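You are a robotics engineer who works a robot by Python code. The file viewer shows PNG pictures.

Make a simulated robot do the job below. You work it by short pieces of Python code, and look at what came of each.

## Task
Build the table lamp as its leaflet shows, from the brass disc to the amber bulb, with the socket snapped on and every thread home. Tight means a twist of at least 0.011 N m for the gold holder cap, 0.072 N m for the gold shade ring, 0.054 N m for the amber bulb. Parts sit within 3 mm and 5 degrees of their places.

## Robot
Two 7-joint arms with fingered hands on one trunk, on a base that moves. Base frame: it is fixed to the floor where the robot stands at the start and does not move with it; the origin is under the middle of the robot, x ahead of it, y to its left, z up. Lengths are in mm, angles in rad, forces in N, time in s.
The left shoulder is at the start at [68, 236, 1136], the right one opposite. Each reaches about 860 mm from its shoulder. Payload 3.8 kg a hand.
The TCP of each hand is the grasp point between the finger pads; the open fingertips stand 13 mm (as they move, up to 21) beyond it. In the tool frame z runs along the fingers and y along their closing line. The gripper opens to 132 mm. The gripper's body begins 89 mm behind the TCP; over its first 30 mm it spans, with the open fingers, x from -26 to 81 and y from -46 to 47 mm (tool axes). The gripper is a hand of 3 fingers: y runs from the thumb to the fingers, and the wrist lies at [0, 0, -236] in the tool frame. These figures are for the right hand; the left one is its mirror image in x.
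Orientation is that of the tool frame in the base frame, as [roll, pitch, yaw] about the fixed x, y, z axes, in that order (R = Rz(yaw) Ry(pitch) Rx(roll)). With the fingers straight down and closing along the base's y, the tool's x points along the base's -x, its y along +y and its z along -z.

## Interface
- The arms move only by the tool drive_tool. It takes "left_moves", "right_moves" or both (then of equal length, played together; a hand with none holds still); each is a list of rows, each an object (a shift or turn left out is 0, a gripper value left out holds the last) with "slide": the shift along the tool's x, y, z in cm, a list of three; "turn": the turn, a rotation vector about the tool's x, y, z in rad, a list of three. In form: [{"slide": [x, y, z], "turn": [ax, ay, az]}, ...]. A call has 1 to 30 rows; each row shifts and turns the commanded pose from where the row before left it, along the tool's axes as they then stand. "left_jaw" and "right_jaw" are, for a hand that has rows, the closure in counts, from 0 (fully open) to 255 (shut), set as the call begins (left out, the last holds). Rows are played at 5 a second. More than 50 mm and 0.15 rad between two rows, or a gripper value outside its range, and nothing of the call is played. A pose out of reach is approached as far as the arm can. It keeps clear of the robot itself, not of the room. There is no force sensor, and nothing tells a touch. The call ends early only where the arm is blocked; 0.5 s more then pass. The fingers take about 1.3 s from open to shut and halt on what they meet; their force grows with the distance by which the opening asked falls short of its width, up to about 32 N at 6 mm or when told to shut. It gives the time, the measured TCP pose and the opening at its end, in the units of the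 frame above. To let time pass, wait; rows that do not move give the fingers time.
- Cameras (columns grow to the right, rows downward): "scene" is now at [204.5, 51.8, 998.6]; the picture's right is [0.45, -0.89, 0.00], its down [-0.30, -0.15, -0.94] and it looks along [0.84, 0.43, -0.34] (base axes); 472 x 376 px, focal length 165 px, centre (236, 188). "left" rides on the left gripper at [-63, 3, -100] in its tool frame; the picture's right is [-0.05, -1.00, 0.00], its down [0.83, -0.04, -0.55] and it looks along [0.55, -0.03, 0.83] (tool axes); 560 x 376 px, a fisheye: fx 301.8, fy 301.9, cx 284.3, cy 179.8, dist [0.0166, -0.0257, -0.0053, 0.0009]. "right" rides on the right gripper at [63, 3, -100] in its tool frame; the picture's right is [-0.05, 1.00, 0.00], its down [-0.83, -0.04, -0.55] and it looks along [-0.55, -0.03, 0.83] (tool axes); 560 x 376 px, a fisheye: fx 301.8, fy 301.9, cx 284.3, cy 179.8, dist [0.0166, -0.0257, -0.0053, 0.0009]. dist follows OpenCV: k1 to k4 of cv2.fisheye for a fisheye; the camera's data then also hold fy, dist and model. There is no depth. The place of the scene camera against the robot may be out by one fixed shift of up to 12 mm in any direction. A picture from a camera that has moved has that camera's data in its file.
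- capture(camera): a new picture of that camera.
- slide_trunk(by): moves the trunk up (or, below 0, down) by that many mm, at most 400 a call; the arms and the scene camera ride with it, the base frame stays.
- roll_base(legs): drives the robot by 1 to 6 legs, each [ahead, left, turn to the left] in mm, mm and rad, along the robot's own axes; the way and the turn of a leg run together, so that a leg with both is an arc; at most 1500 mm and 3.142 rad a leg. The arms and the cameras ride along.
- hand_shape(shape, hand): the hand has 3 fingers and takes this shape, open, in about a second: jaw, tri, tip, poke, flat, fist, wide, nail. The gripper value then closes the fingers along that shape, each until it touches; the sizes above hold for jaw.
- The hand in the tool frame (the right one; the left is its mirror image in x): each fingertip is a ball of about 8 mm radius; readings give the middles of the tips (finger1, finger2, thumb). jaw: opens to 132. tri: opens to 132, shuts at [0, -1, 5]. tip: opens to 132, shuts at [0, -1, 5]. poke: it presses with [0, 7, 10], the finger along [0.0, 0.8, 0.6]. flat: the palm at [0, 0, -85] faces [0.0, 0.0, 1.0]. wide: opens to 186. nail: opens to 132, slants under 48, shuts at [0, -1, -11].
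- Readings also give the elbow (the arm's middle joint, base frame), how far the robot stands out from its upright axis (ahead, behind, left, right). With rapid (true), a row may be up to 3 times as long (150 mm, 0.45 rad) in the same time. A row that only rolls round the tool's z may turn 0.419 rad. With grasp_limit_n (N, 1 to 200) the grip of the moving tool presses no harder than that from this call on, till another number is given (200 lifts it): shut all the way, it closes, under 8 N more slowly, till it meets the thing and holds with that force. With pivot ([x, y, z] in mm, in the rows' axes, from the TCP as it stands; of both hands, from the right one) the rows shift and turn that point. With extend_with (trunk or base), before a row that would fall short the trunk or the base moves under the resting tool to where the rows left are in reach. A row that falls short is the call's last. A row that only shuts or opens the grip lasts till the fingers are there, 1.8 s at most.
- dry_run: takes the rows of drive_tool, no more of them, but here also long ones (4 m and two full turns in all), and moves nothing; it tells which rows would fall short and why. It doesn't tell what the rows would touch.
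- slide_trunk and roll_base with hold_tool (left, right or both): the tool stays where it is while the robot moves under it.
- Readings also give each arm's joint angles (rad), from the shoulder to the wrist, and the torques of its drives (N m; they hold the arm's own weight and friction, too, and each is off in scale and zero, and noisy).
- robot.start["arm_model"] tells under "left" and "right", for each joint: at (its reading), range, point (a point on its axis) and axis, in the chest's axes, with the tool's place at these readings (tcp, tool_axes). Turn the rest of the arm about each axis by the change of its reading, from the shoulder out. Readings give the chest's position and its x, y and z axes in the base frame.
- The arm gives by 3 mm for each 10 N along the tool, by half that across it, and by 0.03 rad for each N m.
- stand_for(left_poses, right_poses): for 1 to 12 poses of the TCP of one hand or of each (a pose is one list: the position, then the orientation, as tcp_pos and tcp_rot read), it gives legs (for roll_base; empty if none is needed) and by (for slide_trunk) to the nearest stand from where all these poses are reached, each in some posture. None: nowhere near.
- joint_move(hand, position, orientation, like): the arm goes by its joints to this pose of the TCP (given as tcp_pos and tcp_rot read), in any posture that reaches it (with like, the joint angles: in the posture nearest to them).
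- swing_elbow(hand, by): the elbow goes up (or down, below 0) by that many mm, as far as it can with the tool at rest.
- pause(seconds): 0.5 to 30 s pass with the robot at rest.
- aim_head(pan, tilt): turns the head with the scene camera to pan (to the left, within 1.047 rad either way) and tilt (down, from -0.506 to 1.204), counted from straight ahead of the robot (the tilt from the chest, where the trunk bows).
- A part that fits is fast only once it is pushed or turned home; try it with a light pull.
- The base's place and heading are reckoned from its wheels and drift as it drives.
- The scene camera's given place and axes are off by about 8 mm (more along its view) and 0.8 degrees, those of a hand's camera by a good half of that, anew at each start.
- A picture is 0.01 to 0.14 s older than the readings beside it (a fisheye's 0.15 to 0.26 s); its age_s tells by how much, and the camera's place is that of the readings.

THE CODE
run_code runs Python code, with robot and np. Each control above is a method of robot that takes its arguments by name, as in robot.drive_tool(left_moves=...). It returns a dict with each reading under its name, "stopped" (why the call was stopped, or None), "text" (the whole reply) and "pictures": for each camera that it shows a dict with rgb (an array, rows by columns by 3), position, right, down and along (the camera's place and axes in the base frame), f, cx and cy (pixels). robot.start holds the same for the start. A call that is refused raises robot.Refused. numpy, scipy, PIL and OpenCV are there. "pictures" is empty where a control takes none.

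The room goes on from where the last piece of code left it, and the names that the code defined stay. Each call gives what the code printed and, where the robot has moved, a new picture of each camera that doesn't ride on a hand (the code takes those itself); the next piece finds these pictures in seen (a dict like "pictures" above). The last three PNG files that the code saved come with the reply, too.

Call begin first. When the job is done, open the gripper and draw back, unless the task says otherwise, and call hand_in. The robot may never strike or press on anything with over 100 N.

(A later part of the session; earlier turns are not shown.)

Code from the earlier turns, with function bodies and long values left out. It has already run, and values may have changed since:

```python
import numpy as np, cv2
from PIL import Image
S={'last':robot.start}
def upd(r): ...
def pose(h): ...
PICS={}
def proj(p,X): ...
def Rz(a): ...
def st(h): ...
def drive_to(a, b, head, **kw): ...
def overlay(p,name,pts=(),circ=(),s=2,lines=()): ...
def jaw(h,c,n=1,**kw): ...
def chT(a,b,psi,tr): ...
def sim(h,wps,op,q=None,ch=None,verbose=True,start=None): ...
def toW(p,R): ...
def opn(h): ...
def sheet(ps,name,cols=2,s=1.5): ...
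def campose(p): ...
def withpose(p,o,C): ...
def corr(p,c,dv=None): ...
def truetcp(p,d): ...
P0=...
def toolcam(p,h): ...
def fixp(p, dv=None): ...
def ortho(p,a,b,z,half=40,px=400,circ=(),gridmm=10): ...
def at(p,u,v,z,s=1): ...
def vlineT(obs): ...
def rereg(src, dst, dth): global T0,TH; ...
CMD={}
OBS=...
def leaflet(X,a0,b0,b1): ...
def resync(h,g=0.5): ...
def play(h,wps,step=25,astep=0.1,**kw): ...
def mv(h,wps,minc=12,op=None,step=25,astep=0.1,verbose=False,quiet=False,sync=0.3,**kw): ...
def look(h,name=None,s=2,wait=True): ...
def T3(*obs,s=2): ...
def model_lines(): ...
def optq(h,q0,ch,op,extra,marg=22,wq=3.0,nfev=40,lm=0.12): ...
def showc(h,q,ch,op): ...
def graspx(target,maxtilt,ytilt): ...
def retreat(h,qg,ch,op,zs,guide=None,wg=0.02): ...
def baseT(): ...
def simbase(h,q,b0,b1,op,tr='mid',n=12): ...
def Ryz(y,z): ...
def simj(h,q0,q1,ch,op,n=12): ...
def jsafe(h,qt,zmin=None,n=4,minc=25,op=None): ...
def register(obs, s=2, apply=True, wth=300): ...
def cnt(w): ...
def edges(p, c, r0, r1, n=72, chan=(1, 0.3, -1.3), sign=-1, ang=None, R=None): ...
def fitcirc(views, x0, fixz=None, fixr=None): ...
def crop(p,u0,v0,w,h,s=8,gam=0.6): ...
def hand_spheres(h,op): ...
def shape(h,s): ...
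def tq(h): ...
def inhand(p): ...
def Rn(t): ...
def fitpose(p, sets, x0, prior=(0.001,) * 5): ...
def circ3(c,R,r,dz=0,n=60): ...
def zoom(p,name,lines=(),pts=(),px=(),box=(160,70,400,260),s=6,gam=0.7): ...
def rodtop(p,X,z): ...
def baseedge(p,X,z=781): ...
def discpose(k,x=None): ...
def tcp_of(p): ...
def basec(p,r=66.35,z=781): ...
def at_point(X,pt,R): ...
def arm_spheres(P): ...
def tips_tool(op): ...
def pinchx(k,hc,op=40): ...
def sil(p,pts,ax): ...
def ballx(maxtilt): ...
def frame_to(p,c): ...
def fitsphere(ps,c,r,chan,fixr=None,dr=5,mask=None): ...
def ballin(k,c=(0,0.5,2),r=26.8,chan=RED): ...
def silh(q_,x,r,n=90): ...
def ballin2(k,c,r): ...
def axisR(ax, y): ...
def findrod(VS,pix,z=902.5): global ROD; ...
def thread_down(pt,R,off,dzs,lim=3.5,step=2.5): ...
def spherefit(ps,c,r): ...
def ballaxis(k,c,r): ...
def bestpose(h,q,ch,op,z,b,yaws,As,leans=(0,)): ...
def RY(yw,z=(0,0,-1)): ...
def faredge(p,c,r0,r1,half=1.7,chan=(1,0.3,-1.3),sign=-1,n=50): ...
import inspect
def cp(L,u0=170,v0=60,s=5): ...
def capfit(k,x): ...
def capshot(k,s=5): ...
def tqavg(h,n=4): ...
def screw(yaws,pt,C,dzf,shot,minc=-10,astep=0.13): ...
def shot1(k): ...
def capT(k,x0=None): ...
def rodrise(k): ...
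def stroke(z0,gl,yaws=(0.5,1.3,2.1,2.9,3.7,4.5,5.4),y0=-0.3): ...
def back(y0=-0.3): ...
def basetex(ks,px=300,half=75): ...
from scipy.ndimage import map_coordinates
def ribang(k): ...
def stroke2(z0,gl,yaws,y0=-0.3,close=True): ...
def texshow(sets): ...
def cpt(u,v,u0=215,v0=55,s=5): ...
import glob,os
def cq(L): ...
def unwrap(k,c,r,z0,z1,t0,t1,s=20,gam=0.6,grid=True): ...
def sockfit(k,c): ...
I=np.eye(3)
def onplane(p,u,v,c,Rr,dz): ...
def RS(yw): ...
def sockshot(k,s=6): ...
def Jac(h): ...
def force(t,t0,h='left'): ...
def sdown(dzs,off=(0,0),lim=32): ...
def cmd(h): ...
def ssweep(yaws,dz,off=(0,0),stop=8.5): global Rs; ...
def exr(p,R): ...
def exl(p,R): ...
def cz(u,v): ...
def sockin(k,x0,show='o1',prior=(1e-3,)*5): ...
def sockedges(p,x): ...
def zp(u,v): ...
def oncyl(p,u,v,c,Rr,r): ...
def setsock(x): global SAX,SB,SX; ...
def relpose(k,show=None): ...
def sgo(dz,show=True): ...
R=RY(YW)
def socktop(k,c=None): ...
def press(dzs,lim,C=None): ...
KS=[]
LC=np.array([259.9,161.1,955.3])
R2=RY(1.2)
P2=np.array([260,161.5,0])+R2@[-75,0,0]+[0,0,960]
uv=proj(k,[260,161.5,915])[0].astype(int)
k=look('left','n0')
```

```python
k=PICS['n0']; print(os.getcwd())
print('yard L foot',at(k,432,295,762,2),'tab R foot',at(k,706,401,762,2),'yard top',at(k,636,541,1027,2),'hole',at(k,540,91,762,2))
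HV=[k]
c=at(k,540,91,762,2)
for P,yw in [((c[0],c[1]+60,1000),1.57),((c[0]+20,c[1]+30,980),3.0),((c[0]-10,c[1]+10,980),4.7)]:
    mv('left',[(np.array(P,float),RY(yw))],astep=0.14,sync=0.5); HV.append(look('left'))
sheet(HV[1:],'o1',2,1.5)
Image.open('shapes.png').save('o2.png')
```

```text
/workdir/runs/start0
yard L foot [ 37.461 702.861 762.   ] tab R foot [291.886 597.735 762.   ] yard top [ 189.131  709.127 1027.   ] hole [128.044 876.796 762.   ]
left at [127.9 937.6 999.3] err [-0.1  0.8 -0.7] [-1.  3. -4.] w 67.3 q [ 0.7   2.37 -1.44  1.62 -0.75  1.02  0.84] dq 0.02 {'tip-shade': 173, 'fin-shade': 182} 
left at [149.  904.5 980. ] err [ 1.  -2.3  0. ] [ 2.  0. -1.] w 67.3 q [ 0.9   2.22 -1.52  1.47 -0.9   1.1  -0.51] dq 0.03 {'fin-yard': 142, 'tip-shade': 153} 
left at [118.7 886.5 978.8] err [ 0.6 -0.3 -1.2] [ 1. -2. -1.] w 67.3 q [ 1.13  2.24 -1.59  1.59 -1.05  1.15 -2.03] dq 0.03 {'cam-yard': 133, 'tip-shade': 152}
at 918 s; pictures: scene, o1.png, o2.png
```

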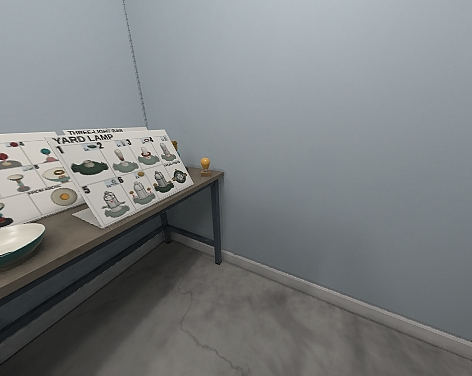

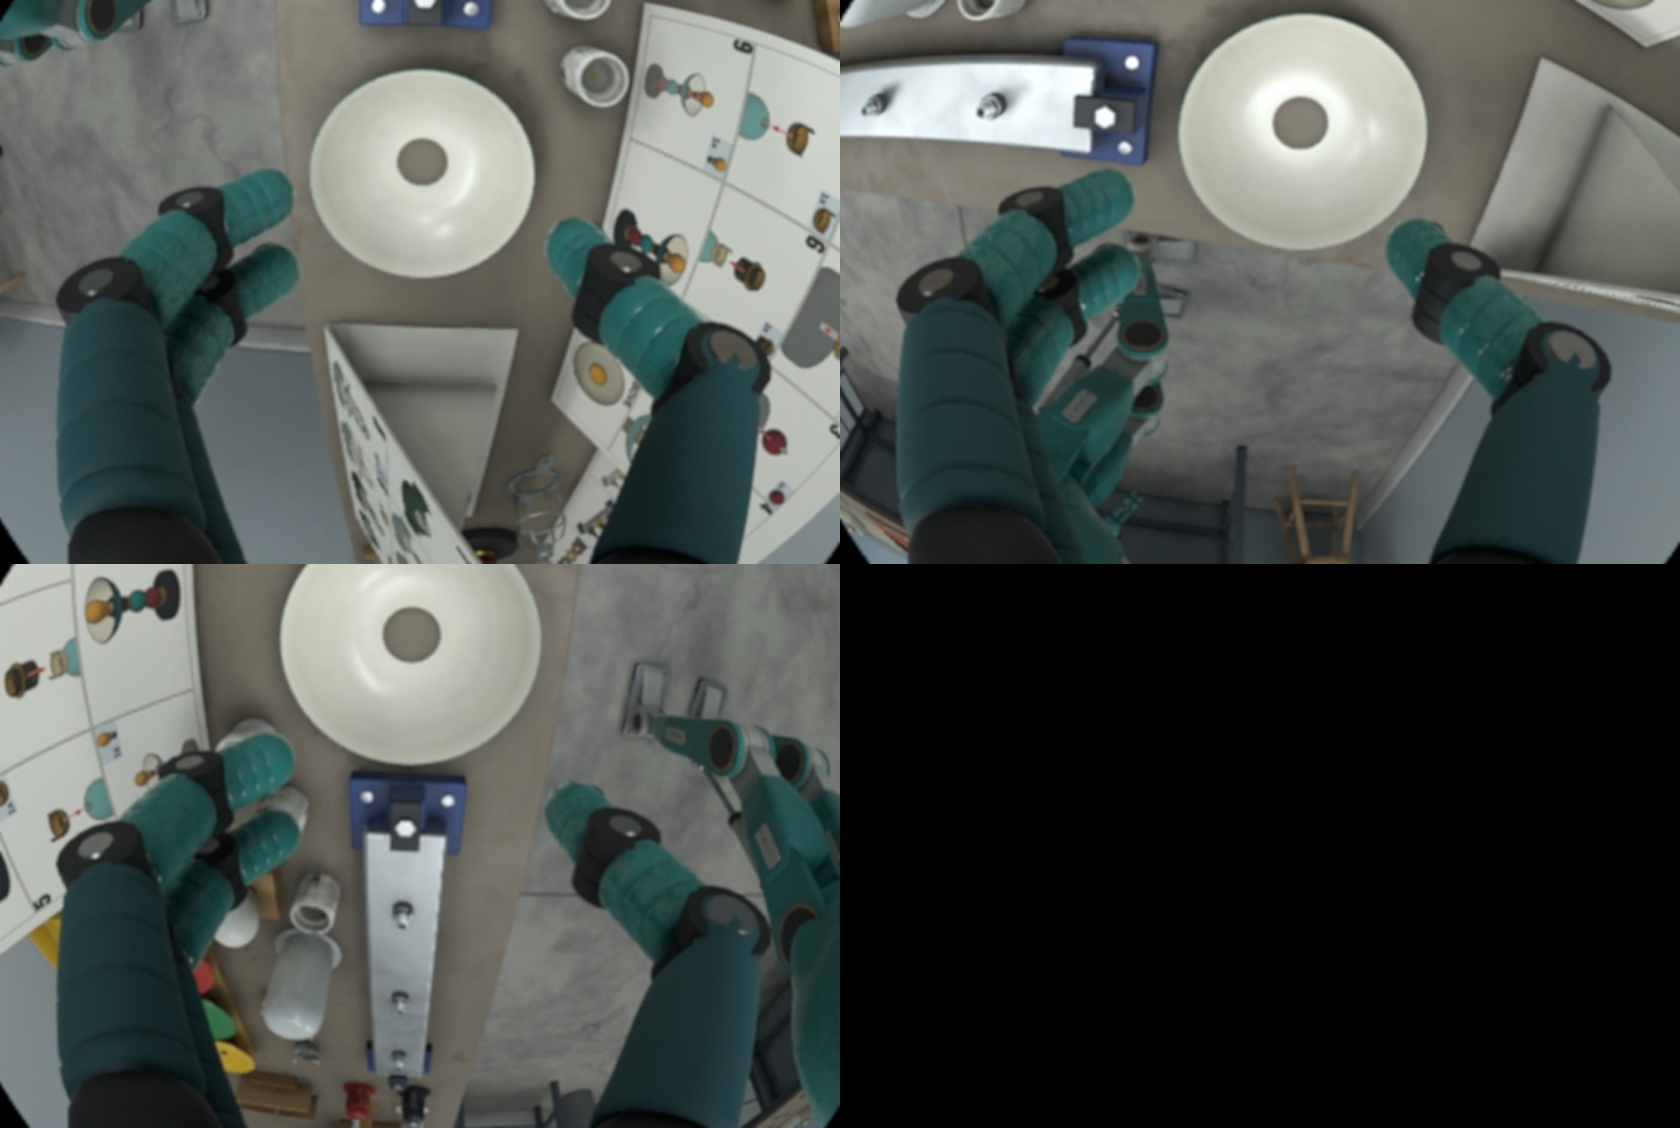

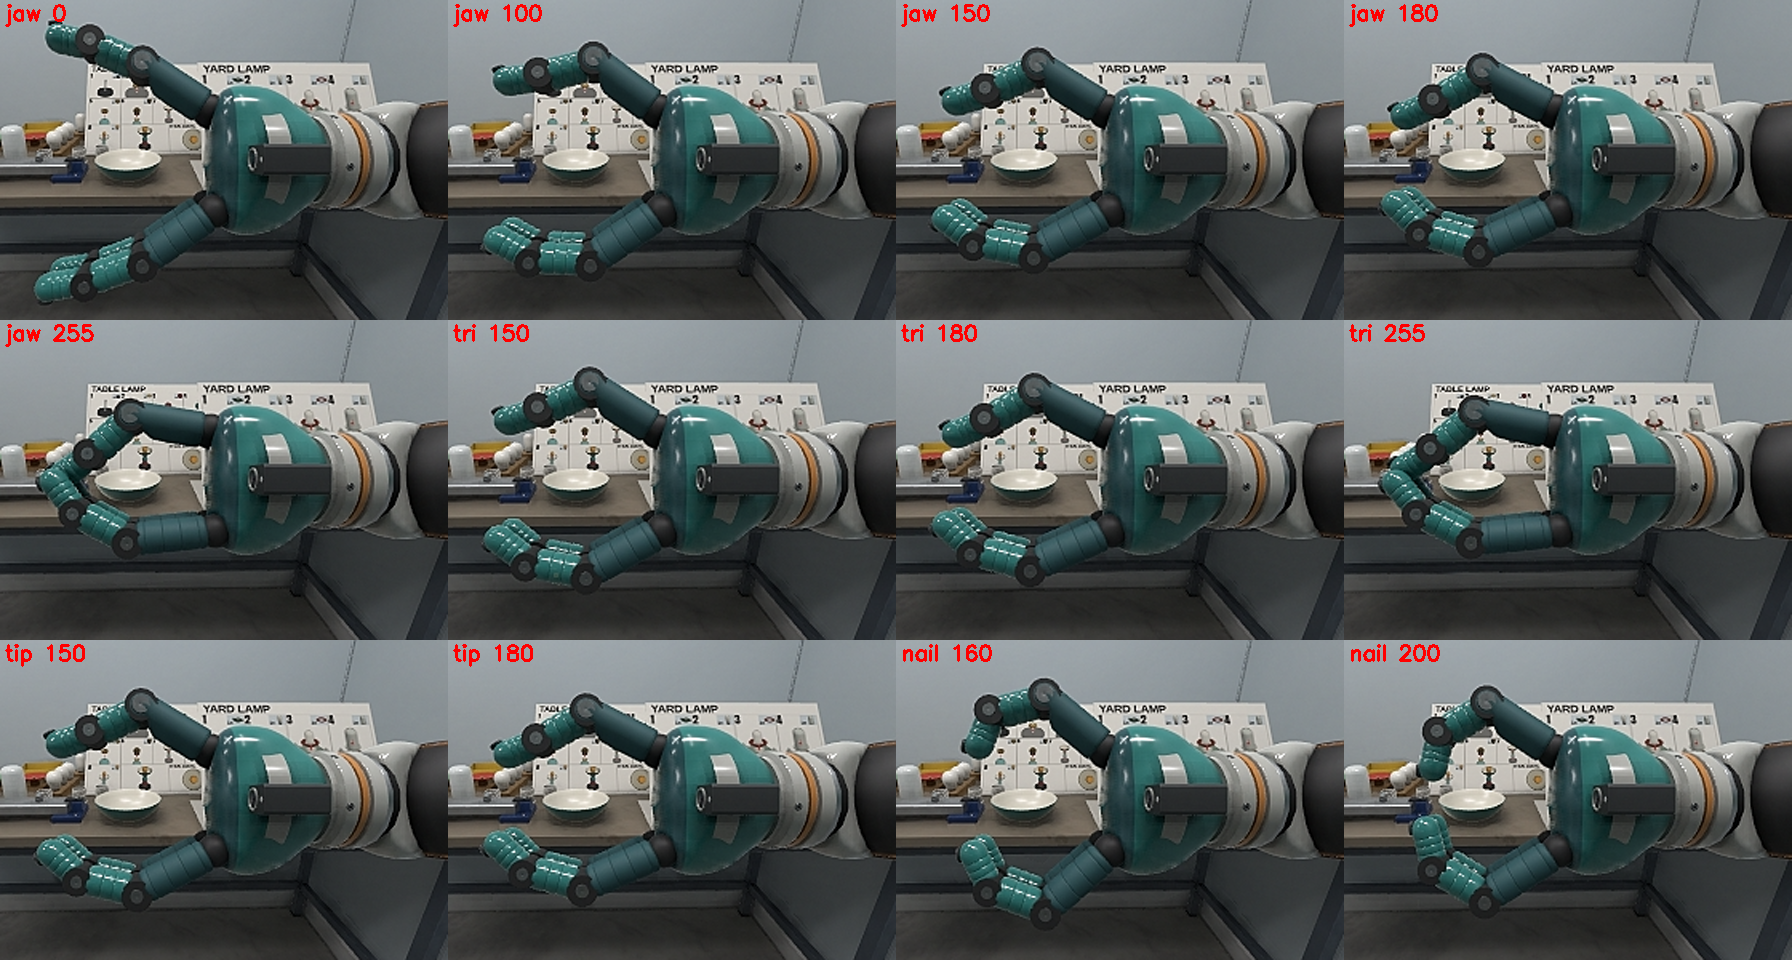

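```python
c=np.array([128,877,803.])
for it in range(3):
    vr=[(k,edges(k,c,76,96,n=90,chan=(1,1,1),sign=-1)) for k in HV]; xr,e=fitcirc(vr,[*c,85]); c=xr[:3]
print('rim',xr,e)
c=np.array([xr[0],xr[1],762.])
for it in range(3):
    vh=[(k,edges(k,c,16,25,n=60,chan=(1,1,1),sign=1)) for k in HV]; xh,e=fitcirc(vh,[*c,20]); c=xh[:3]
print('hole',xh,e)
mv('left',[(np.array([xr[0],xr[1],980.]),RY(1.57))],astep=0.14,sync=0.5)
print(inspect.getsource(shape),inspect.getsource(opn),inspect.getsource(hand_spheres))
shape('left','wide')
def tips(h='left'):
    P,Rm=pose(h); r=S['last']; ks=[n for n in r if n.startswith(h) and ('tip' in n or 'finger' in n or 'thumb' in n)]
    return {n:r[n] for n in ks}
print(tips())
for c_ in [0,15,30,45]:
    jaw('left',c_); print(c_,S['last']['left_grip_width'],tips())
jaw('left',0); k=look('left','n1')
```

```text
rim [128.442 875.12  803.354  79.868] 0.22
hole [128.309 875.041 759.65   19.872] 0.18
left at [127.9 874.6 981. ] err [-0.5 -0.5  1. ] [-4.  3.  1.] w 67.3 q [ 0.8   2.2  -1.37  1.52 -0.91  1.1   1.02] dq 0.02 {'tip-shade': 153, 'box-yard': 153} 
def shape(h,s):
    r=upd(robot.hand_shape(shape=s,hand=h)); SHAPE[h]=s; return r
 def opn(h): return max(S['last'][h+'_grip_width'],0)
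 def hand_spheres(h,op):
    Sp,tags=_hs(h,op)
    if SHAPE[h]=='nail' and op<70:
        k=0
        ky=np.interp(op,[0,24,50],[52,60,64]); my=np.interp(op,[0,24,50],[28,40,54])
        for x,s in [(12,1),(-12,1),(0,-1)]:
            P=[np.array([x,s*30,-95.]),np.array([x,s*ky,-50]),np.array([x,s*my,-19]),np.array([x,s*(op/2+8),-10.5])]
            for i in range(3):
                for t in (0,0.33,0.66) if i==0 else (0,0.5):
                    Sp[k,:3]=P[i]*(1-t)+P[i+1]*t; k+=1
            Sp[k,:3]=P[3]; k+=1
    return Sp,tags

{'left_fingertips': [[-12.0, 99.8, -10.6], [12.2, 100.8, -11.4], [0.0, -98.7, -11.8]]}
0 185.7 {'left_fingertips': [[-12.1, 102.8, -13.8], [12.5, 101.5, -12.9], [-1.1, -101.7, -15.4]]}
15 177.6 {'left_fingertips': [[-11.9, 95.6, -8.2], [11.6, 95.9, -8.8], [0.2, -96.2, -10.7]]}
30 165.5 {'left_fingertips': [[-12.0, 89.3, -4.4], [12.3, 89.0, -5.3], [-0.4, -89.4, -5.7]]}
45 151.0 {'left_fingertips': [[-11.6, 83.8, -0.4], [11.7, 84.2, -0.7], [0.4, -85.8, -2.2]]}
at 929 s; pictures: scene, n1.png
```

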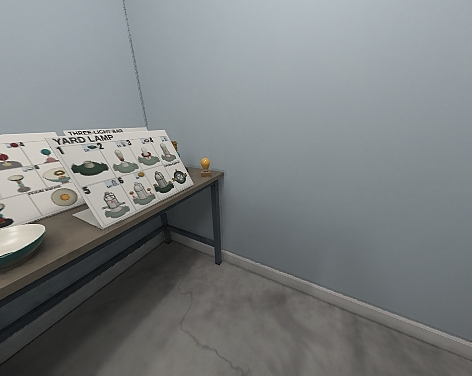

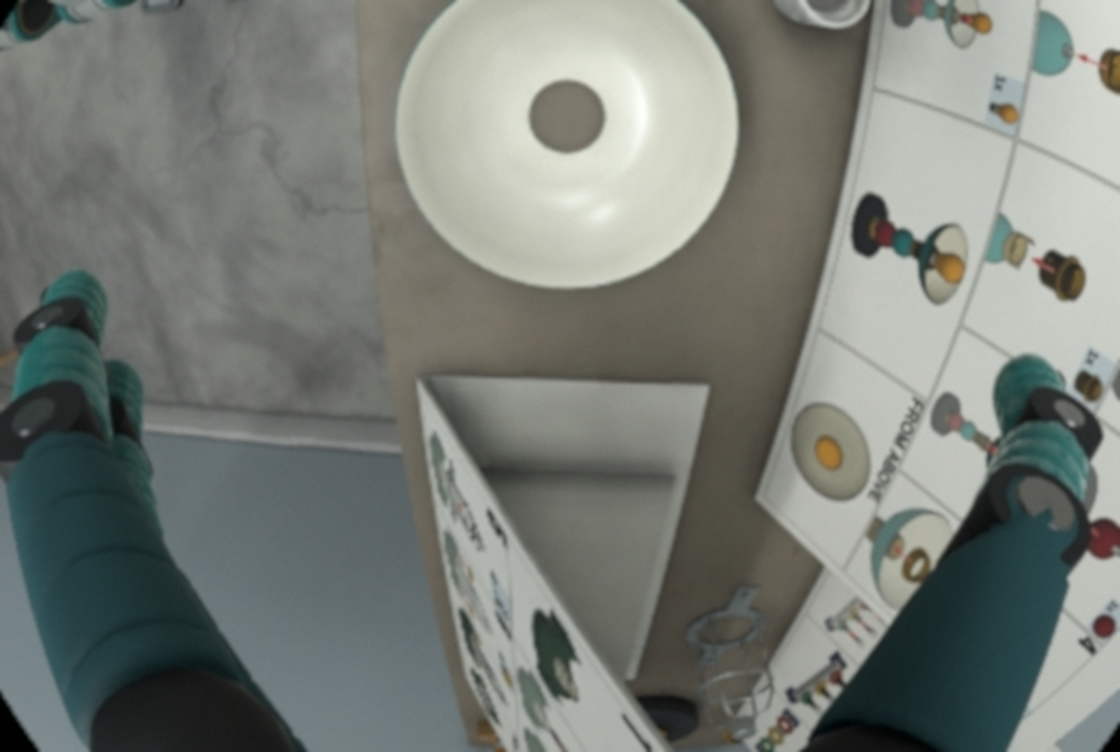

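```python
shape('left','jaw'); jaw('left',190); print(S['last']['left_grip_width'])
rereg(np.array([400+6.5,800+7.]),np.array([400,800.]),0.); SH=np.array([128.4-6.5,875.1-7,760.]); 
for k in HV:
    o,C=campose(k); k.update(withpose(k,o-[6.5,7,0],C))
OBS['cyl'].pop('shade'); OBS['cyl']['clamp']=(125,1030,55,760.,805); OBS['cyl']['gs1']=(243,952,22,760.,815)
def RT(al,az=0.): return Rz(az)@Ryz([-np.cos(al),0,-np.sin(al)],[np.sin(al),0,-np.cos(al)])
al=np.radians(33); Rg=RT(al); G=SH+[-73.5,0,34.5]; Pg=G-Rg@[0,0,4.5]
for bp in [(-600,1170),(-620,1130),(-640,1100)]:
    ch=chT(*bp,-1.6,'top'); print(bp)
    ok,w,q_=sim('left',[(Pg-Rg@[0,0,150],Rg)],34,ch=ch,verbose=False)
    ok,w,q_=sim('left',[(Pg-Rg@[0,0,60],Rg),(Pg,Rg),(Pg+[0,0,100],Rg),(Pg+[0,0,350],Rg)],34,q=q_,ch=ch)
    for bp2 in [(-560,400),(-600,385)]:
        Pl=Pg-SH+[260,161.5,943]; print('  lamp',bp2); sim('left',[(Pl+[0,0,160],Rg),(Pl,Rg),(Pl-Rg@[0,0,60],Rg)],34,q=q_,ch=chT(*bp2,-1.6,'top'))
```

```text
30.9
(-600, 1170)
 -> [ 13. 868. 849.] err 0.0 q [ 0.52  1.76 -1.03  1.95 -2.16  1.23  2.28] lim 0.57 elb [ -43. 1094. 1230.] {'fin-table': 87, 'tip-table': 90, 'tip-clamp': 132, 'fin-clamp': 136}
 -> [ 46. 868. 798.] err 0.0 q [ 0.48  1.66 -1.07  1.77 -2.23  1.12  2.24] lim 0.63 elb [ -41. 1087. 1197.] {'fin-table': 32, 'tip-table': 38, 'body-table': 105, 'tip-clamp': 108}
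 -> [ 46. 868. 898.] err 0.0 q [ 0.54  1.89 -1.    1.92 -2.03  1.18  2.14] lim 0.6 elb [ -49. 1110. 1269.] {'fin-table': 47, 'tip-table': 52, 'tip-clamp': 109, 'fin-clamp': 111}
 -> [  46.  868. 1148.] err 0.0 q [ 0.77  2.21 -0.7   1.83 -1.59  1.53  1.68] lim 0.35 elb [ -86. 1167. 1359.] {'tip-clamp': 145, 'fin-table': 147, 'fin-clamp': 152, 'tip-table': 153}
  lamp (-560, 400)
 -> [ 184.  162. 1141.] err 0.0 q [ 0.83  2.36 -1.04  1.68 -1.51  1.24  1.39] lim 0.21 elb [ -63.  433. 1377.] {'box-wallR': 58, 'wrist-wallR': 70, 'ring-wallR': 76, 'body-wallR': 78}
 -> [184. 162. 981.] err 0.0 q [ 0.72  2.19 -1.29  1.8  -1.77  0.92  1.75] lim 0.38 elb [ -36.  396. 1342.] {'tip-sockl': 37, 'fin-sockl': 46, 'cam-yard': 73, 'tip-red': 86}
 -> [ 151.  162. 1032.] err 0.0 q [ 0.76  2.3  -1.2   1.91 -1.7   1.04  1.73] lim 0.27 elb [ -52.  418. 1365.] {'tip-sockl': 49, 'fin-sockl': 58, 'cam-yard': 83, 'fin-yard': 93}
  lamp (-600, 385)
 -> [ 184.  162. 1141.] err 0.0 q [ 0.84  2.34 -1.12  1.55 -1.48  1.18  1.26] lim 0.23 elb [ -99.  416. 1371.] {'box-wallR': 42, 'wrist-wallR': 54, 'ring-wallR': 60, 'body-wallR': 62}
 -> [184. 162. 981.] err 0.0 q [ 0.74  2.18 -1.37  1.67 -1.7   0.84  1.6 ] lim 0.39 elb [ -73.  381. 1337.] {'tip-sockl': 37, 'fin-sockl': 46, 'cam-yard': 73, 'tip-red': 86}
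 -> [ 151.  162. 1032.] err 0.0 q [ 0.78  2.3  -1.28  1.79 -1.66  0.96  1.6 ] lim 0.27 elb [ -91.  405. 1362.] {'tip-sockl': 49, 'fin-sockl': 58, 'cam-yard': 83, 'fin-yard': 93}
(-620, 1130)
 -> [ 13. 868. 849.] err 0.0 q [ 0.46  1.87 -1.09  2.   -2.18  1.09  2.32] lim 0.51 elb [ -66. 1072. 1260.] {'fin-table': 87, 'tip-table': 90, 'tip-clamp': 132, 'fin-clamp': 136}
 -> [ 46. 868. 798.] err 0.0 q [ 0.41  1.76 -1.13  1.82 -2.25  1.    2.29] lim 0.61 elb [ -61. 1063. 1222.] {'fin-table': 32, 'tip-table': 38, 'body-table': 105, 'tip-clamp': 108}
 -> [ 46. 868. 898.] err 0.0 q [ 0.48  2.01 -1.08  1.97 -2.03  1.02  2.16] lim 0.55 elb [ -77. 1087. 1300.] {'fin-table': 47, 'tip-table': 52, 'tip-clamp': 109, 'fin-clamp': 111}
 -> [  46.  868. 1148.] err 0.0 q [ 0.69  2.41 -0.82  1.88 -1.47  1.3   1.6 ] lim 0.15 elb [-141. 1157. 1400.] {'tip-clamp': 145, 'fin-table': 147, 'fin-clamp': 152, 'tip-table': 153}
  lamp (-560, 400)
 -> [ 184.  162. 1141.] err 0.0 q [ 0.72  2.39 -1.    1.68 -1.46  1.18  1.39] lim 0.18 elb [ -72.  428. 1389.] {'box-wallR': 94, 'wrist-wallR': 106, 'ring-wallR': 112, 'body-wallR': 114}
 -> [184. 162. 981.] err 0.0 q [ 0.6   2.2  -1.21  1.79 -1.74  0.88  1.75] lim 0.37 elb [ -39.  390. 1348.] {'tip-sockl': 37, 'fin-sockl': 46, 'cam-yard': 73, 'tip-red': 86}
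 -> [ 151.  162. 1032.] err 0.0 q [ 0.65  2.32 -1.13  1.91 -1.67  0.99  1.73] lim 0.25 elb [ -58.  410. 1375.] {'tip-sockl': 49, 'fin-sockl': 58, 'cam-yard': 83, 'fin-yard': 93}
  lamp (-600, 385)
 -> [ 184.  162. 1141.] err 0.0 q [ 0.74  2.36 -1.08  1.54 -1.43  1.13  1.26] lim 0.21 elb [-105.  411. 1381.] {'box-wallR': 79, 'wrist-wallR': 91, 'ring-wallR': 97, 'body-wallR': 99}
 -> [184. 162. 981.] err 0.0 q [ 0.63  2.18 -1.3   1.66 -1.67  0.81  1.61] lim 0.38 elb [ -76.  376. 1342.] {'tip-sockl': 37, 'fin-sockl': 46, 'cam-yard': 73, 'tip-red': 86}
 -> [ 151.  162. 1032.] err 0.0 q [ 0.67  2.31 -1.22  1.79 -1.62  0.92  1.6 ] lim 0.26 elb [ -95.  398. 1371.] {'tip-sockl': 49, 'fin-sockl': 58, 'cam-yard': 83, 'fin-yard': 93}
(-640, 1100)
 -> [ 13. 868. 849.] err 0.0 q [ 0.43  1.95 -1.17  2.02 -2.21  0.97  2.35] lim 0.5 elb [ -91. 1053. 1281.] {'fin-table': 87, 'tip-table': 90, 'tip-clamp': 132, 'fin-clamp': 136}
 -> [ 46. 868. 798.] err 0.0 q [ 0.39  1.82 -1.21  1.83 -2.27  0.88  2.33] lim 0.59 elb [ -82. 1043. 1240.] {'fin-table': 32, 'tip-table': 38, 'body-table': 105, 'tip-clamp': 108}
 -> [ 46. 868. 898.] err 0.0 q [ 0.45  2.08 -1.16  1.97 -2.04  0.89  2.17] lim 0.48 elb [-104. 1067. 1319.] {'fin-table': 47, 'tip-table': 52, 'tip-clamp': 109, 'fin-clamp': 111}
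 -> [  46.  868. 1148.] err 0.0 q [ 0.65  2.52 -0.92  1.88 -1.4   1.16  1.51] lim 0.04 elb [-183. 1141. 1419.] {'tip-clamp': 145, 'fin-table': 147, 'fin-clamp': 152, 'tip-table': 153}
  lamp (-560, 400)
 -> [ 184.  162. 1141.] err 0.0 q [ 0.64  2.41 -0.97  1.67 -1.41  1.13  1.38] lim 0.15 elb [ -79.  422. 1398.] {'box-wallR': 113, 'wrist-wallR': 126, 'tip-yard': 131, 'ring-wallR': 132}
 -> [184. 162. 981.] err 0.0 q [ 0.51  2.21 -1.14  1.79 -1.72  0.86  1.76] lim 0.35 elb [ -42.  385. 1353.] {'tip-sockl': 37, 'fin-sockl': 46, 'cam-yard': 73, 'tip-red': 86}
 -> [ 151.  162. 1032.] err 0.0 q [ 0.56  2.33 -1.07  1.9  -1.64  0.95  1.74] lim 0.23 elb [ -63.  404. 1383.] {'tip-sockl': 49, 'fin-sockl': 58, 'cam-yard': 83, 'fin-yard': 93}
  lamp (-600, 385)
 -> [ 184.  162. 1141.] err 0.0 q [ 0.66  2.38 -1.05  1.54 -1.39  1.1   1.25] lim 0.19 elb [-110.  406. 1389.] {'box-wallR': 106, 'wrist-wallR': 118, 'ring-wallR': 124, 'body-wallR': 126}
 -> [184. 162. 981.] err 0.0 q [ 0.55  2.19 -1.24  1.66 -1.65  0.79  1.61] lim 0.37 elb [ -78.  371. 1346.] {'tip-sockl': 37, 'fin-sockl': 46, 'cam-yard': 73, 'tip-red': 86}
 -> [ 151.  162. 1032.] err 0.0 q [ 0.59  2.32 -1.17  1.79 -1.59  0.88  1.6 ] lim 0.24 elb [ -99.  392. 1377.] {'tip-sockl': 49, 'fin-sockl': 58, 'cam-yard': 83, 'fin-yard': 93}
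at 932 s; pictures: scene
```

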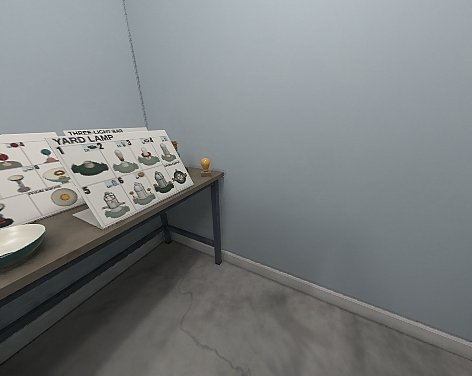

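```python
drive_to(-610,1160,-1.6); CMD.clear()
mv('left',[(Pg-Rg@[0,0,150],Rg)],sync=0.6,verbose=True)
ka=look('left')
mv('left',[(Pg-Rg@[0,0,60],Rg)],sync=0.5)
kb=look('left','n2')
def shadeT(k,c,show=None):
    x=np.r_[c,0,0]
    for it in range(4):
        e1=edges(k,x[:3],16,24.5,n=60,chan=(1,1,1),sign=1); e2=edges(k,x[:3]+[0,0,43.4],75,85,n=120,chan=(1,1,1),sign=-1)
        x,e=fitpose(k,[(e1,20,0),(e2,80,43.4)],x,prior=(1e-3,1e-3,1e-3,300,300))
    if show: overlay(k,show,lines=[circ3(x[:3],I,20),circ3(x[:3],I,80,43.4)],s=3)
    return x,e
print(shadeT(ka,SH)); print(shadeT(kb,SH,'o1'))
```

```text
base tab [-610.127 1159.949] head -1.598 chest [-608.951 1177.025 1183.4  ] bow 0.127 out [280.0, 280.0, 762.0, 662.0] trunk [-480.0, 1.0] stop None
 -> [-36. 868. 924.] err 0.0 q [ 0.61  1.93 -0.94  2.16 -2.01  1.35  2.3 ] lim 0.35 elb [ -62. 1100. 1280.] {'tip-clamp': 165, 'fin-clamp': 174, 'tip-gs1': 199, 'fin-gs1': 204}
left at [-37.6 870.  924.4] err [-1.9  1.9  0.3] [ 1.  0. -2.] w 33.1 q [ 0.58  1.93 -0.91  2.18 -2.01  1.35  2.31] dq 0.03 {'fin-table': 178, 'tip-table': 179} 
left at [ 15.7 866.7 850.8] err [ 2.5 -1.4  2.2] [ 1.  0. -2.] w 33.1 q [ 0.47  1.81 -0.99  1.96 -2.15  1.18  2.27] dq 0.01 {'fin-table': 88, 'tip-table': 91} 
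(array([122.28 , 869.618, 761.275,   0.006,  -0.004]), np.float64(0.12))
(array([122.905, 868.758, 761.611,   0.004,   0.   ]), np.float64(0.08))
at 940 s; pictures: scene, n2.png, o1.png
```

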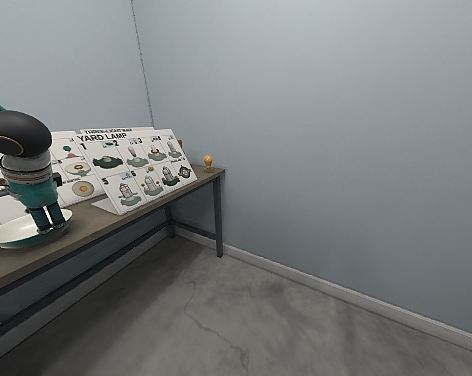

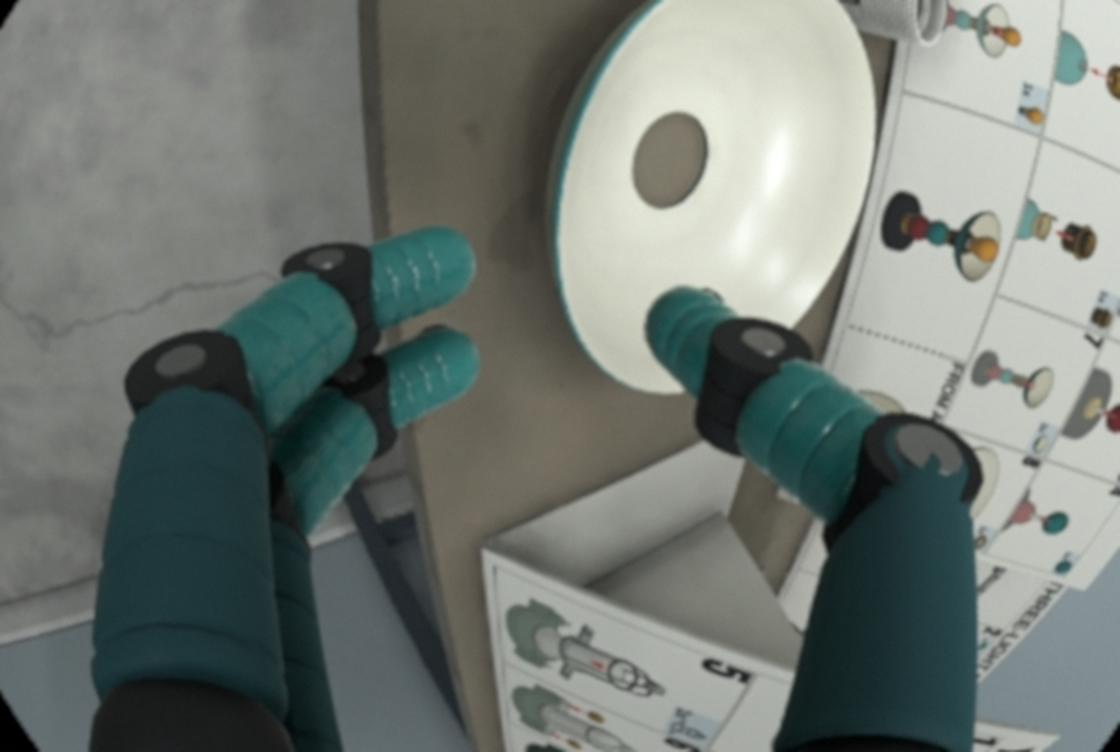

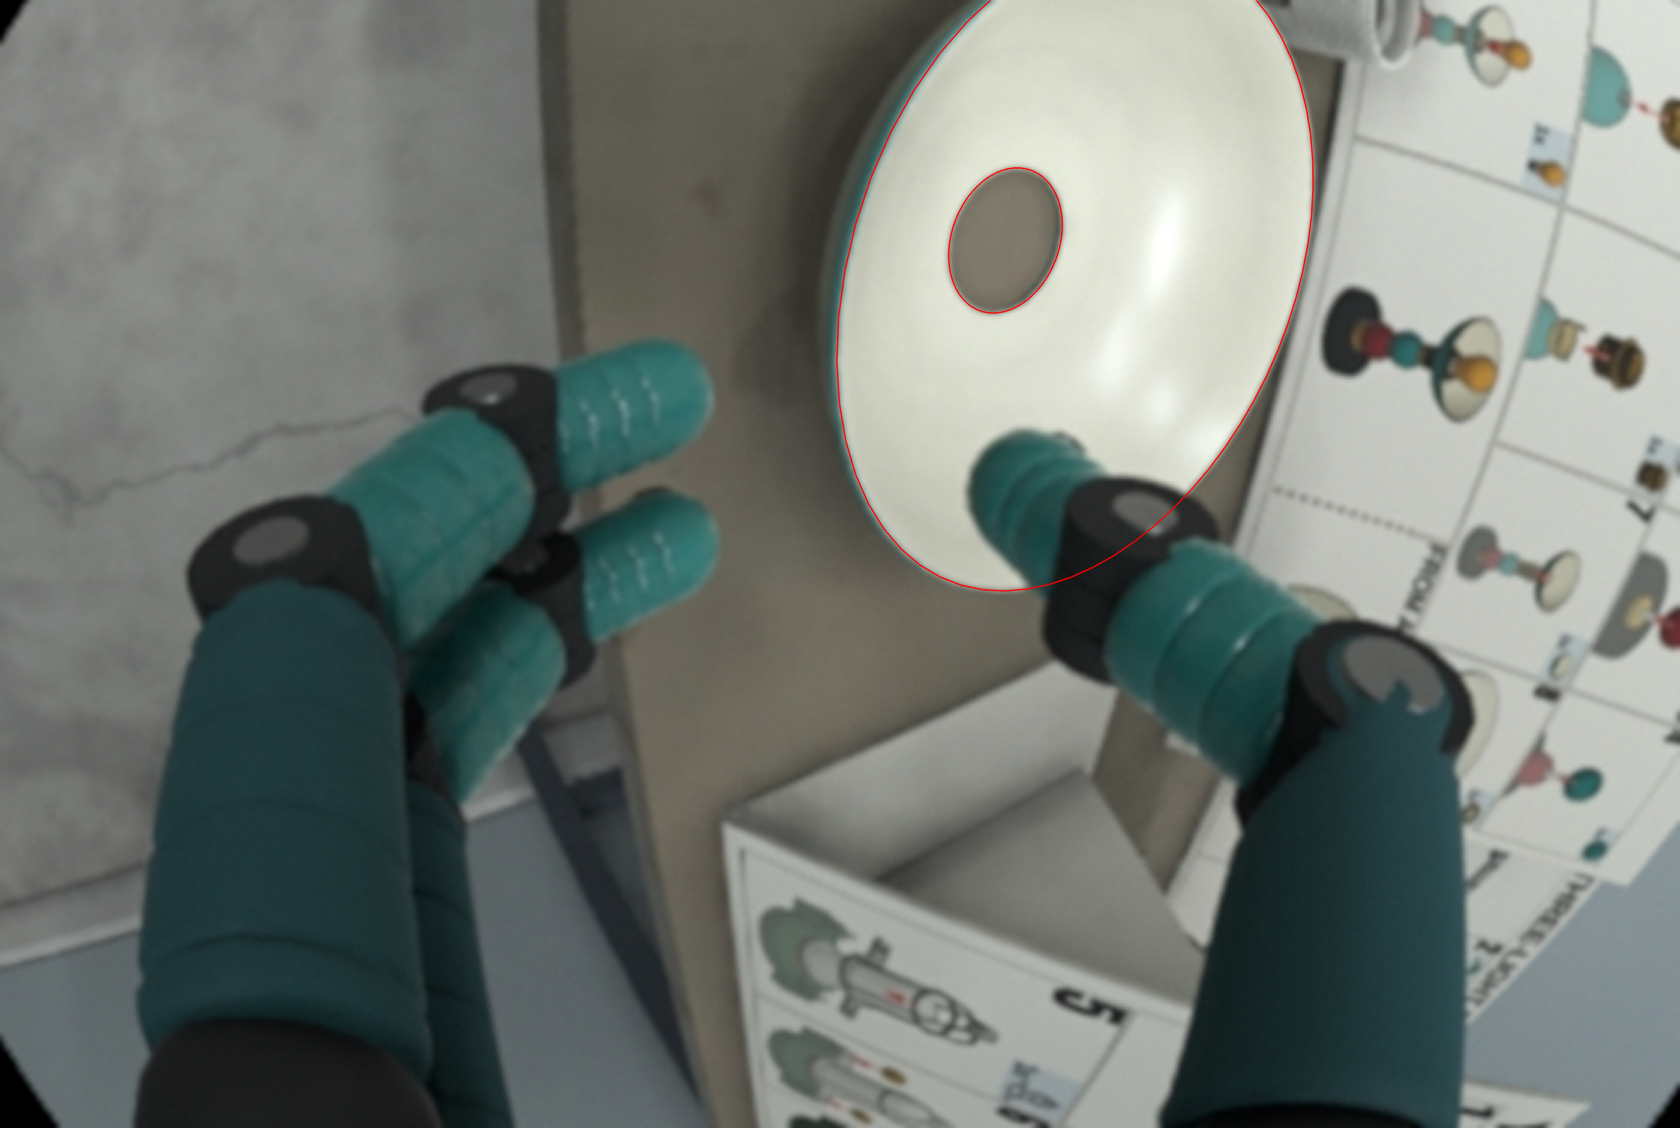

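```python
SH=np.array([122.7,869,761.5]); G=np.array([SH[0]-74.6,SH[1],794.6]); Pg=G-Rg@[0,0,4.5]
mv('left',[(Pg-Rg@[0,0,25],Rg)],step=12,sync=0.4)
mv('left',[(Pg,Rg)],step=8,sync=0.3)
k0=look('left'); x,e=shadeT(k0,SH); print(x,e)
TQ0=tqavg('left',3)[0]
jaw('left',255,n=4,grasp_limit_n=28); print(S['last']['left_grip_width'],force(tq('left'),TQ0).round(2),tips())
k1=look('left')
P=cmd('left')[0]; mv('left',[(P+[0,0,12],Rg)],step=4,sync=0)
k2=look('left','n3'); print(force(tqavg('left',4)[0],TQ0).round(2)); k3=look('left')
def shadein(k,x0,show=None):
    p=inhand(k); x=np.array(x0,float)
    for it in range(5):
        Rr=Rn(x[3:5]); w=6 if it<3 else 3
        e1=edges(p,x[:3],20-w,20+w,n=60,chan=(1,1,1),sign=1,R=Rr); e2=edges(p,x[:3]-43.4*Rr[:,2],80-w*1.5,80+w*1.5,n=120,chan=(1,1,1),sign=-1,R=Rr)
        x,e=fitpose(p,[(e1,20,0),(e2,80,-43.4)],x)
    Rr=Rn(x[3:5])
    if show: overlay(p,show,lines=[circ3(x[:3],Rr,20),circ3(x[:3],Rr,80,-43.4)],s=2)
    return x,e
P,Rm=tcp_of(k0); x0=np.r_[Rm.T@(SH-P),-al,0]; print(x0)
xs=x0
for kk in [k0,k1,k2,k3]:
    xs,e=shadein(kk,xs,'o1'); print(xs,e)
```

```text
left at [ 30.5 870.7 819.2] err [-1.6  1.7 -0.1] [ 1.  1. -0.] w 33.1 q [ 0.44  1.74 -1.02  1.87 -2.2   1.13  2.26] dq 0.01 {'fin-table': 54, 'tip-table': 59} 
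left at [ 45.3 866.  796.8] err [-0.4 -3.  -1.6] [ 0.  1. -2.] w 33.1 q [ 0.42  1.69 -1.03  1.78 -2.23  1.09  2.24] dq 0.01 {'fin-table': 32, 'tip-table': 37} 
[122.585 868.388 760.918   0.003   0.   ] 0.12
0.0 [ 0.33 -0.01  0.33  0.    0.05 -0.05] {'left_fingertips': [[-12.4, 5.0, 4.2], [12.1, 4.6, 5.7], [-0.4, -6.6, 2.4]]}
left at [ 46.3 868.6 809.3] err [ 0.8  0.5 -0.6] [-1.  3. -3.] w 0.0 q [ 0.42  1.73 -1.02  1.81 -2.2   1.09  2.23] dq 0.01 {'fin-table': 56, 'tip-table': 62} 
[-0.12  0.19  2.41  0.   -0.01 -0.05]
[ -2.069 -45.803  71.934  -0.576   0.   ]
[ -1.493 -45.359  72.275  -0.577  -0.003] 0.13
[ -1.67  -44.735  71.384  -0.576  -0.001] 0.14
[ -4.837 -43.022  67.642  -0.603   0.027] 1.52
[ -5.381 -43.457  68.707  -0.588   0.036] 1.99
at 950 s; pictures: scene, n3.png, o1.png
```

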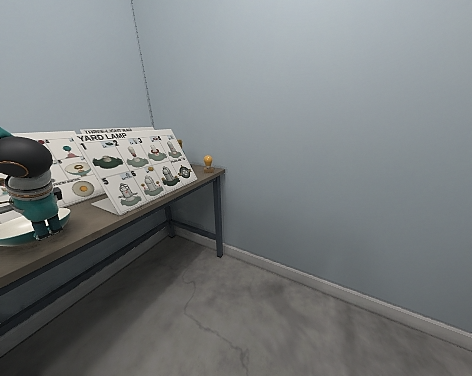

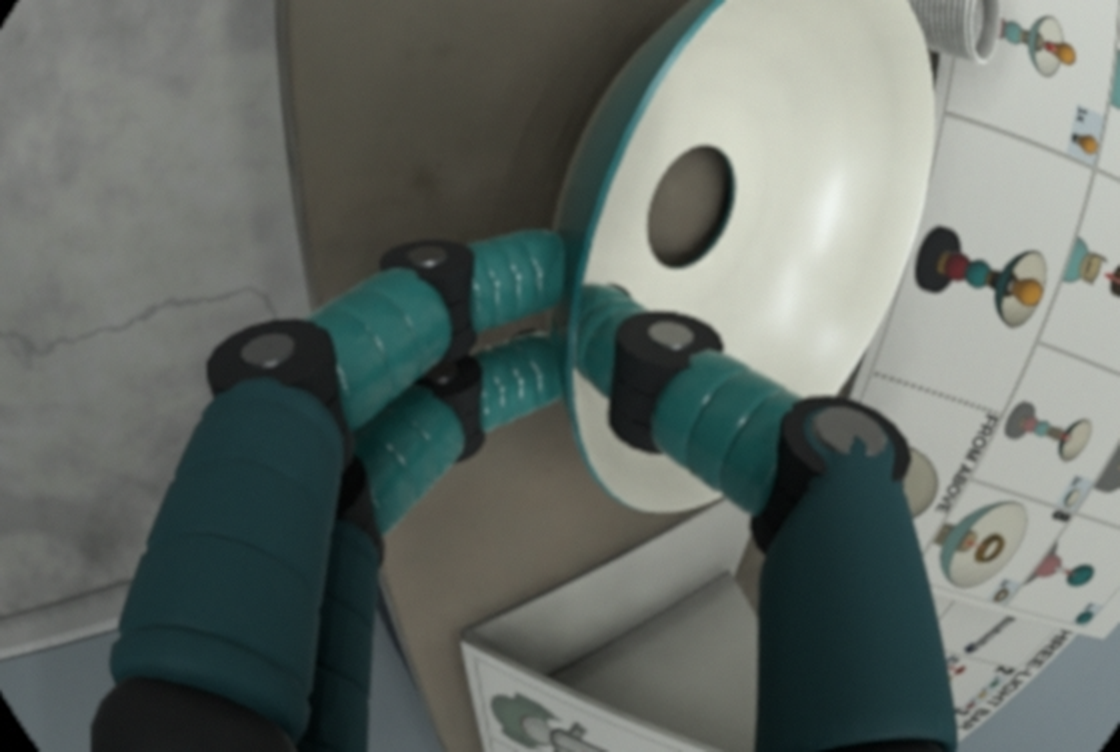

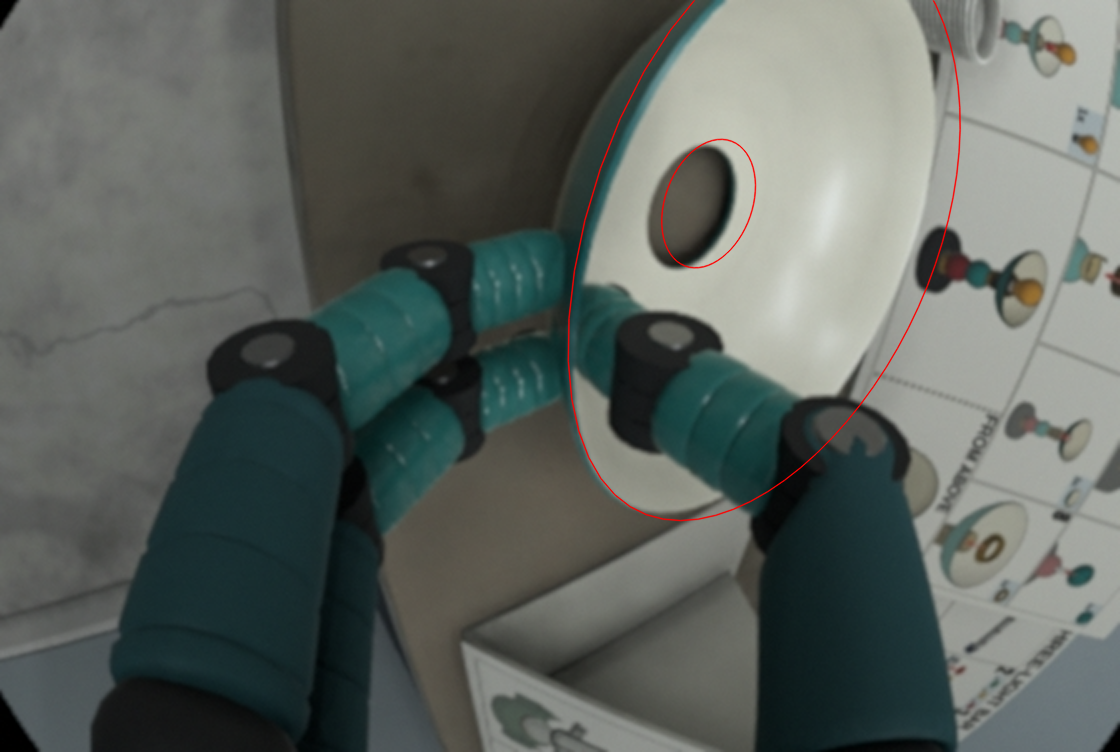

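```python
xg=np.array([-1.6,-44.9,71.6,-0.576,0.]); piv=np.array([0,0,4.5])
def droopx(d): return np.r_[piv+Rn([-d,0])@(xg[:3]-piv),xg[3]-d,0]
def shadefind(k,show=None,ds=np.arange(-0.1,0.9,0.03)):
    p=inhand(k); g=p['rgb'].astype(np.float32).sum(2); best=[]
    for d in ds:
        x=droopx(d); Rr=Rn(x[3:5]); sc=0
        for r1,r2,dz in [(23,17,0),(76,84,-43.4)]:
            a=proj(p,circ3(x[:3],Rr,r1,dz)); b=proj(p,circ3(x[:3],Rr,r2,dz)); sc+=np.mean(map_coordinates(g,a[:,::-1].T,order=1,mode='nearest')-map_coordinates(g,b[:,::-1].T,order=1,mode='nearest'))
        best.append(sc)
    return shadein(k,droopx(ds[int(np.argmax(best))]),show)
print(shadefind(k2),shadefind(k3,'o1'))
for dz in [20,30,40]:
    mv('left',[(P0+[0,0,dz],Rg)] if 'P0' in globals() and False else [(Pg+[0,0,dz],Rg)],step=4,sync=0,quiet=True); kk=look('left'); x,e=shadefind(kk,'o1'); Pp,Rm=tcp_of(kk); ax=Rm@Rn(x[3:5])[:,2]
    print(dz,x,e,'hole z',(Pp+Rm@x[:3])[2].round(1),'tilt',ax.round(2),force(tq('left'),TQ0).round(2))
```

```text
(array([ -1.931, -39.72 ,  74.58 ,  -0.649,  -0.   ]), np.float64(0.2)) (array([ -1.953, -39.793,  74.496,  -0.648,  -0.003]), np.float64(0.17))
20 [ -1.872 -39.731  74.597  -0.649   0.002] 0.2 hole z 776.9 tilt [-0.08 -0.   -1.  ] [ 0.42 -0.27  0.94  0.01 -0.04  0.05]
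30 [ -1.761 -39.636  74.887  -0.65    0.007] 0.23 hole z 785.9 tilt [-0.08 -0.01 -1.  ] [ 0.62 -0.33  1.07  0.02  0.01  0.04]
40 [ -1.635 -39.169  75.34   -0.657   0.012] 0.19 hole z 795.8 tilt [-0.09 -0.01 -1.  ] [ 0.47 -0.24  1.29  0.04  0.02  0.04]
at 955 s; pictures: scene, o1.png
```

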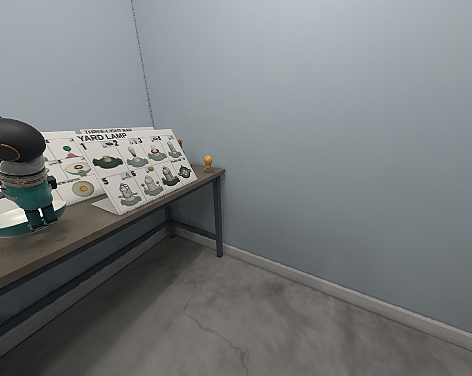

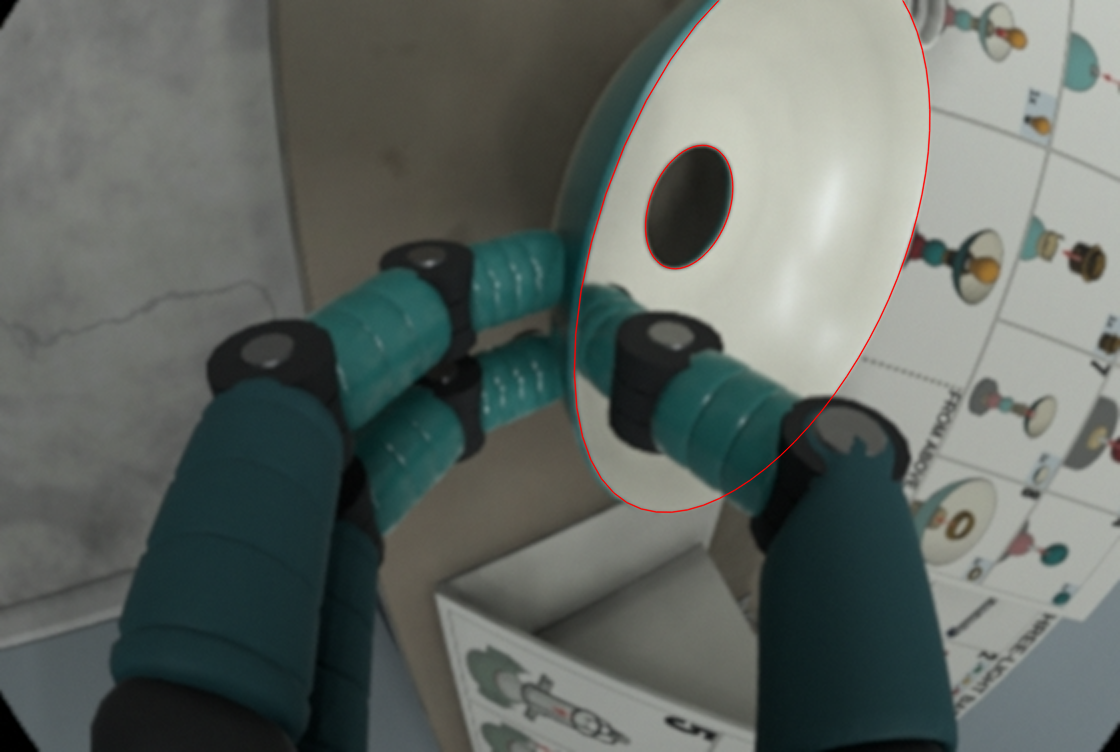

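```python
mv('left',[(Pg+[0,0,20],Rg)],step=4,sync=0,quiet=True)
for i in range(3):
    upd(robot.pause(seconds=4)); kk=look('left'); x,e=shadefind(kk); print(x,e,tips())
```

```text
[ -1.626 -38.622  75.106  -0.665   0.028] 0.2 {'left_fingertips': [[-12.0, 5.5, 3.8], [11.7, 5.4, 4.8], [-0.4, -6.6, 2.4]]}
[ -1.602 -38.618  75.183  -0.665   0.027] 0.16 {'left_fingertips': [[-12.0, 5.5, 3.8], [11.7, 5.4, 4.8], [-0.4, -6.6, 2.4]]}
[ -1.616 -38.628  75.096  -0.665   0.027] 0.2 {'left_fingertips': [[-12.0, 5.5, 3.8], [11.7, 5.4, 4.8], [-0.4, -6.6, 2.4]]}
at 969 s; pictures: scene
```

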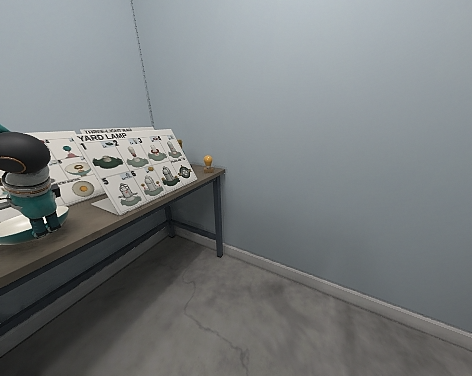

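```python
HX=x.copy(); Rg2=RT(0.66)
mv('left',[(Pg+[0,0,120],Rg2),(Pg+[10,0,345],Rg2)],step=12,astep=0.03,verbose=True)
kk=look('left','n4'); x,e=shadein(kk,HX,'o1'); print(x,e,tips())
```

```text
-> [ 46. 869. 918.] err 0.0 q [ 0.48  1.95 -0.94  1.98 -2.09  1.21  2.2 ] lim 0.53 elb [ -62. 1105. 1285.] {'fin-table': 78, 'tip-table': 85, 'tip-clamp': 108, 'fin-clamp': 113}
 -> [  56.  869. 1143.] err 0.0 q [ 0.68  2.31 -0.73  1.88 -1.62  1.4   1.71] lim 0.26 elb [-112. 1163. 1380.] {'tip-clamp': 159, 'fin-clamp': 164, 'tip-yard': 167, 'fin-yard': 171}
left at [  55.2  870.3 1140.7] err [-0.4  1.3 -2.7] [ 1. -3.  4.] w 0.0 q [ 0.75  2.29 -0.77  1.9  -1.64  1.43  1.72] dq 0.07 {'tip-yard': 224, 'fin-yard': 232} 
[ -1.759 -37.225  75.746  -0.684   0.035] 0.26 {'left_fingertips': [[-12.0, 5.5, 3.8], [11.7, 5.4, 4.8], [-0.4, -6.6, 2.4]]}
at 976 s; pictures: scene, n4.png, o1.png
```

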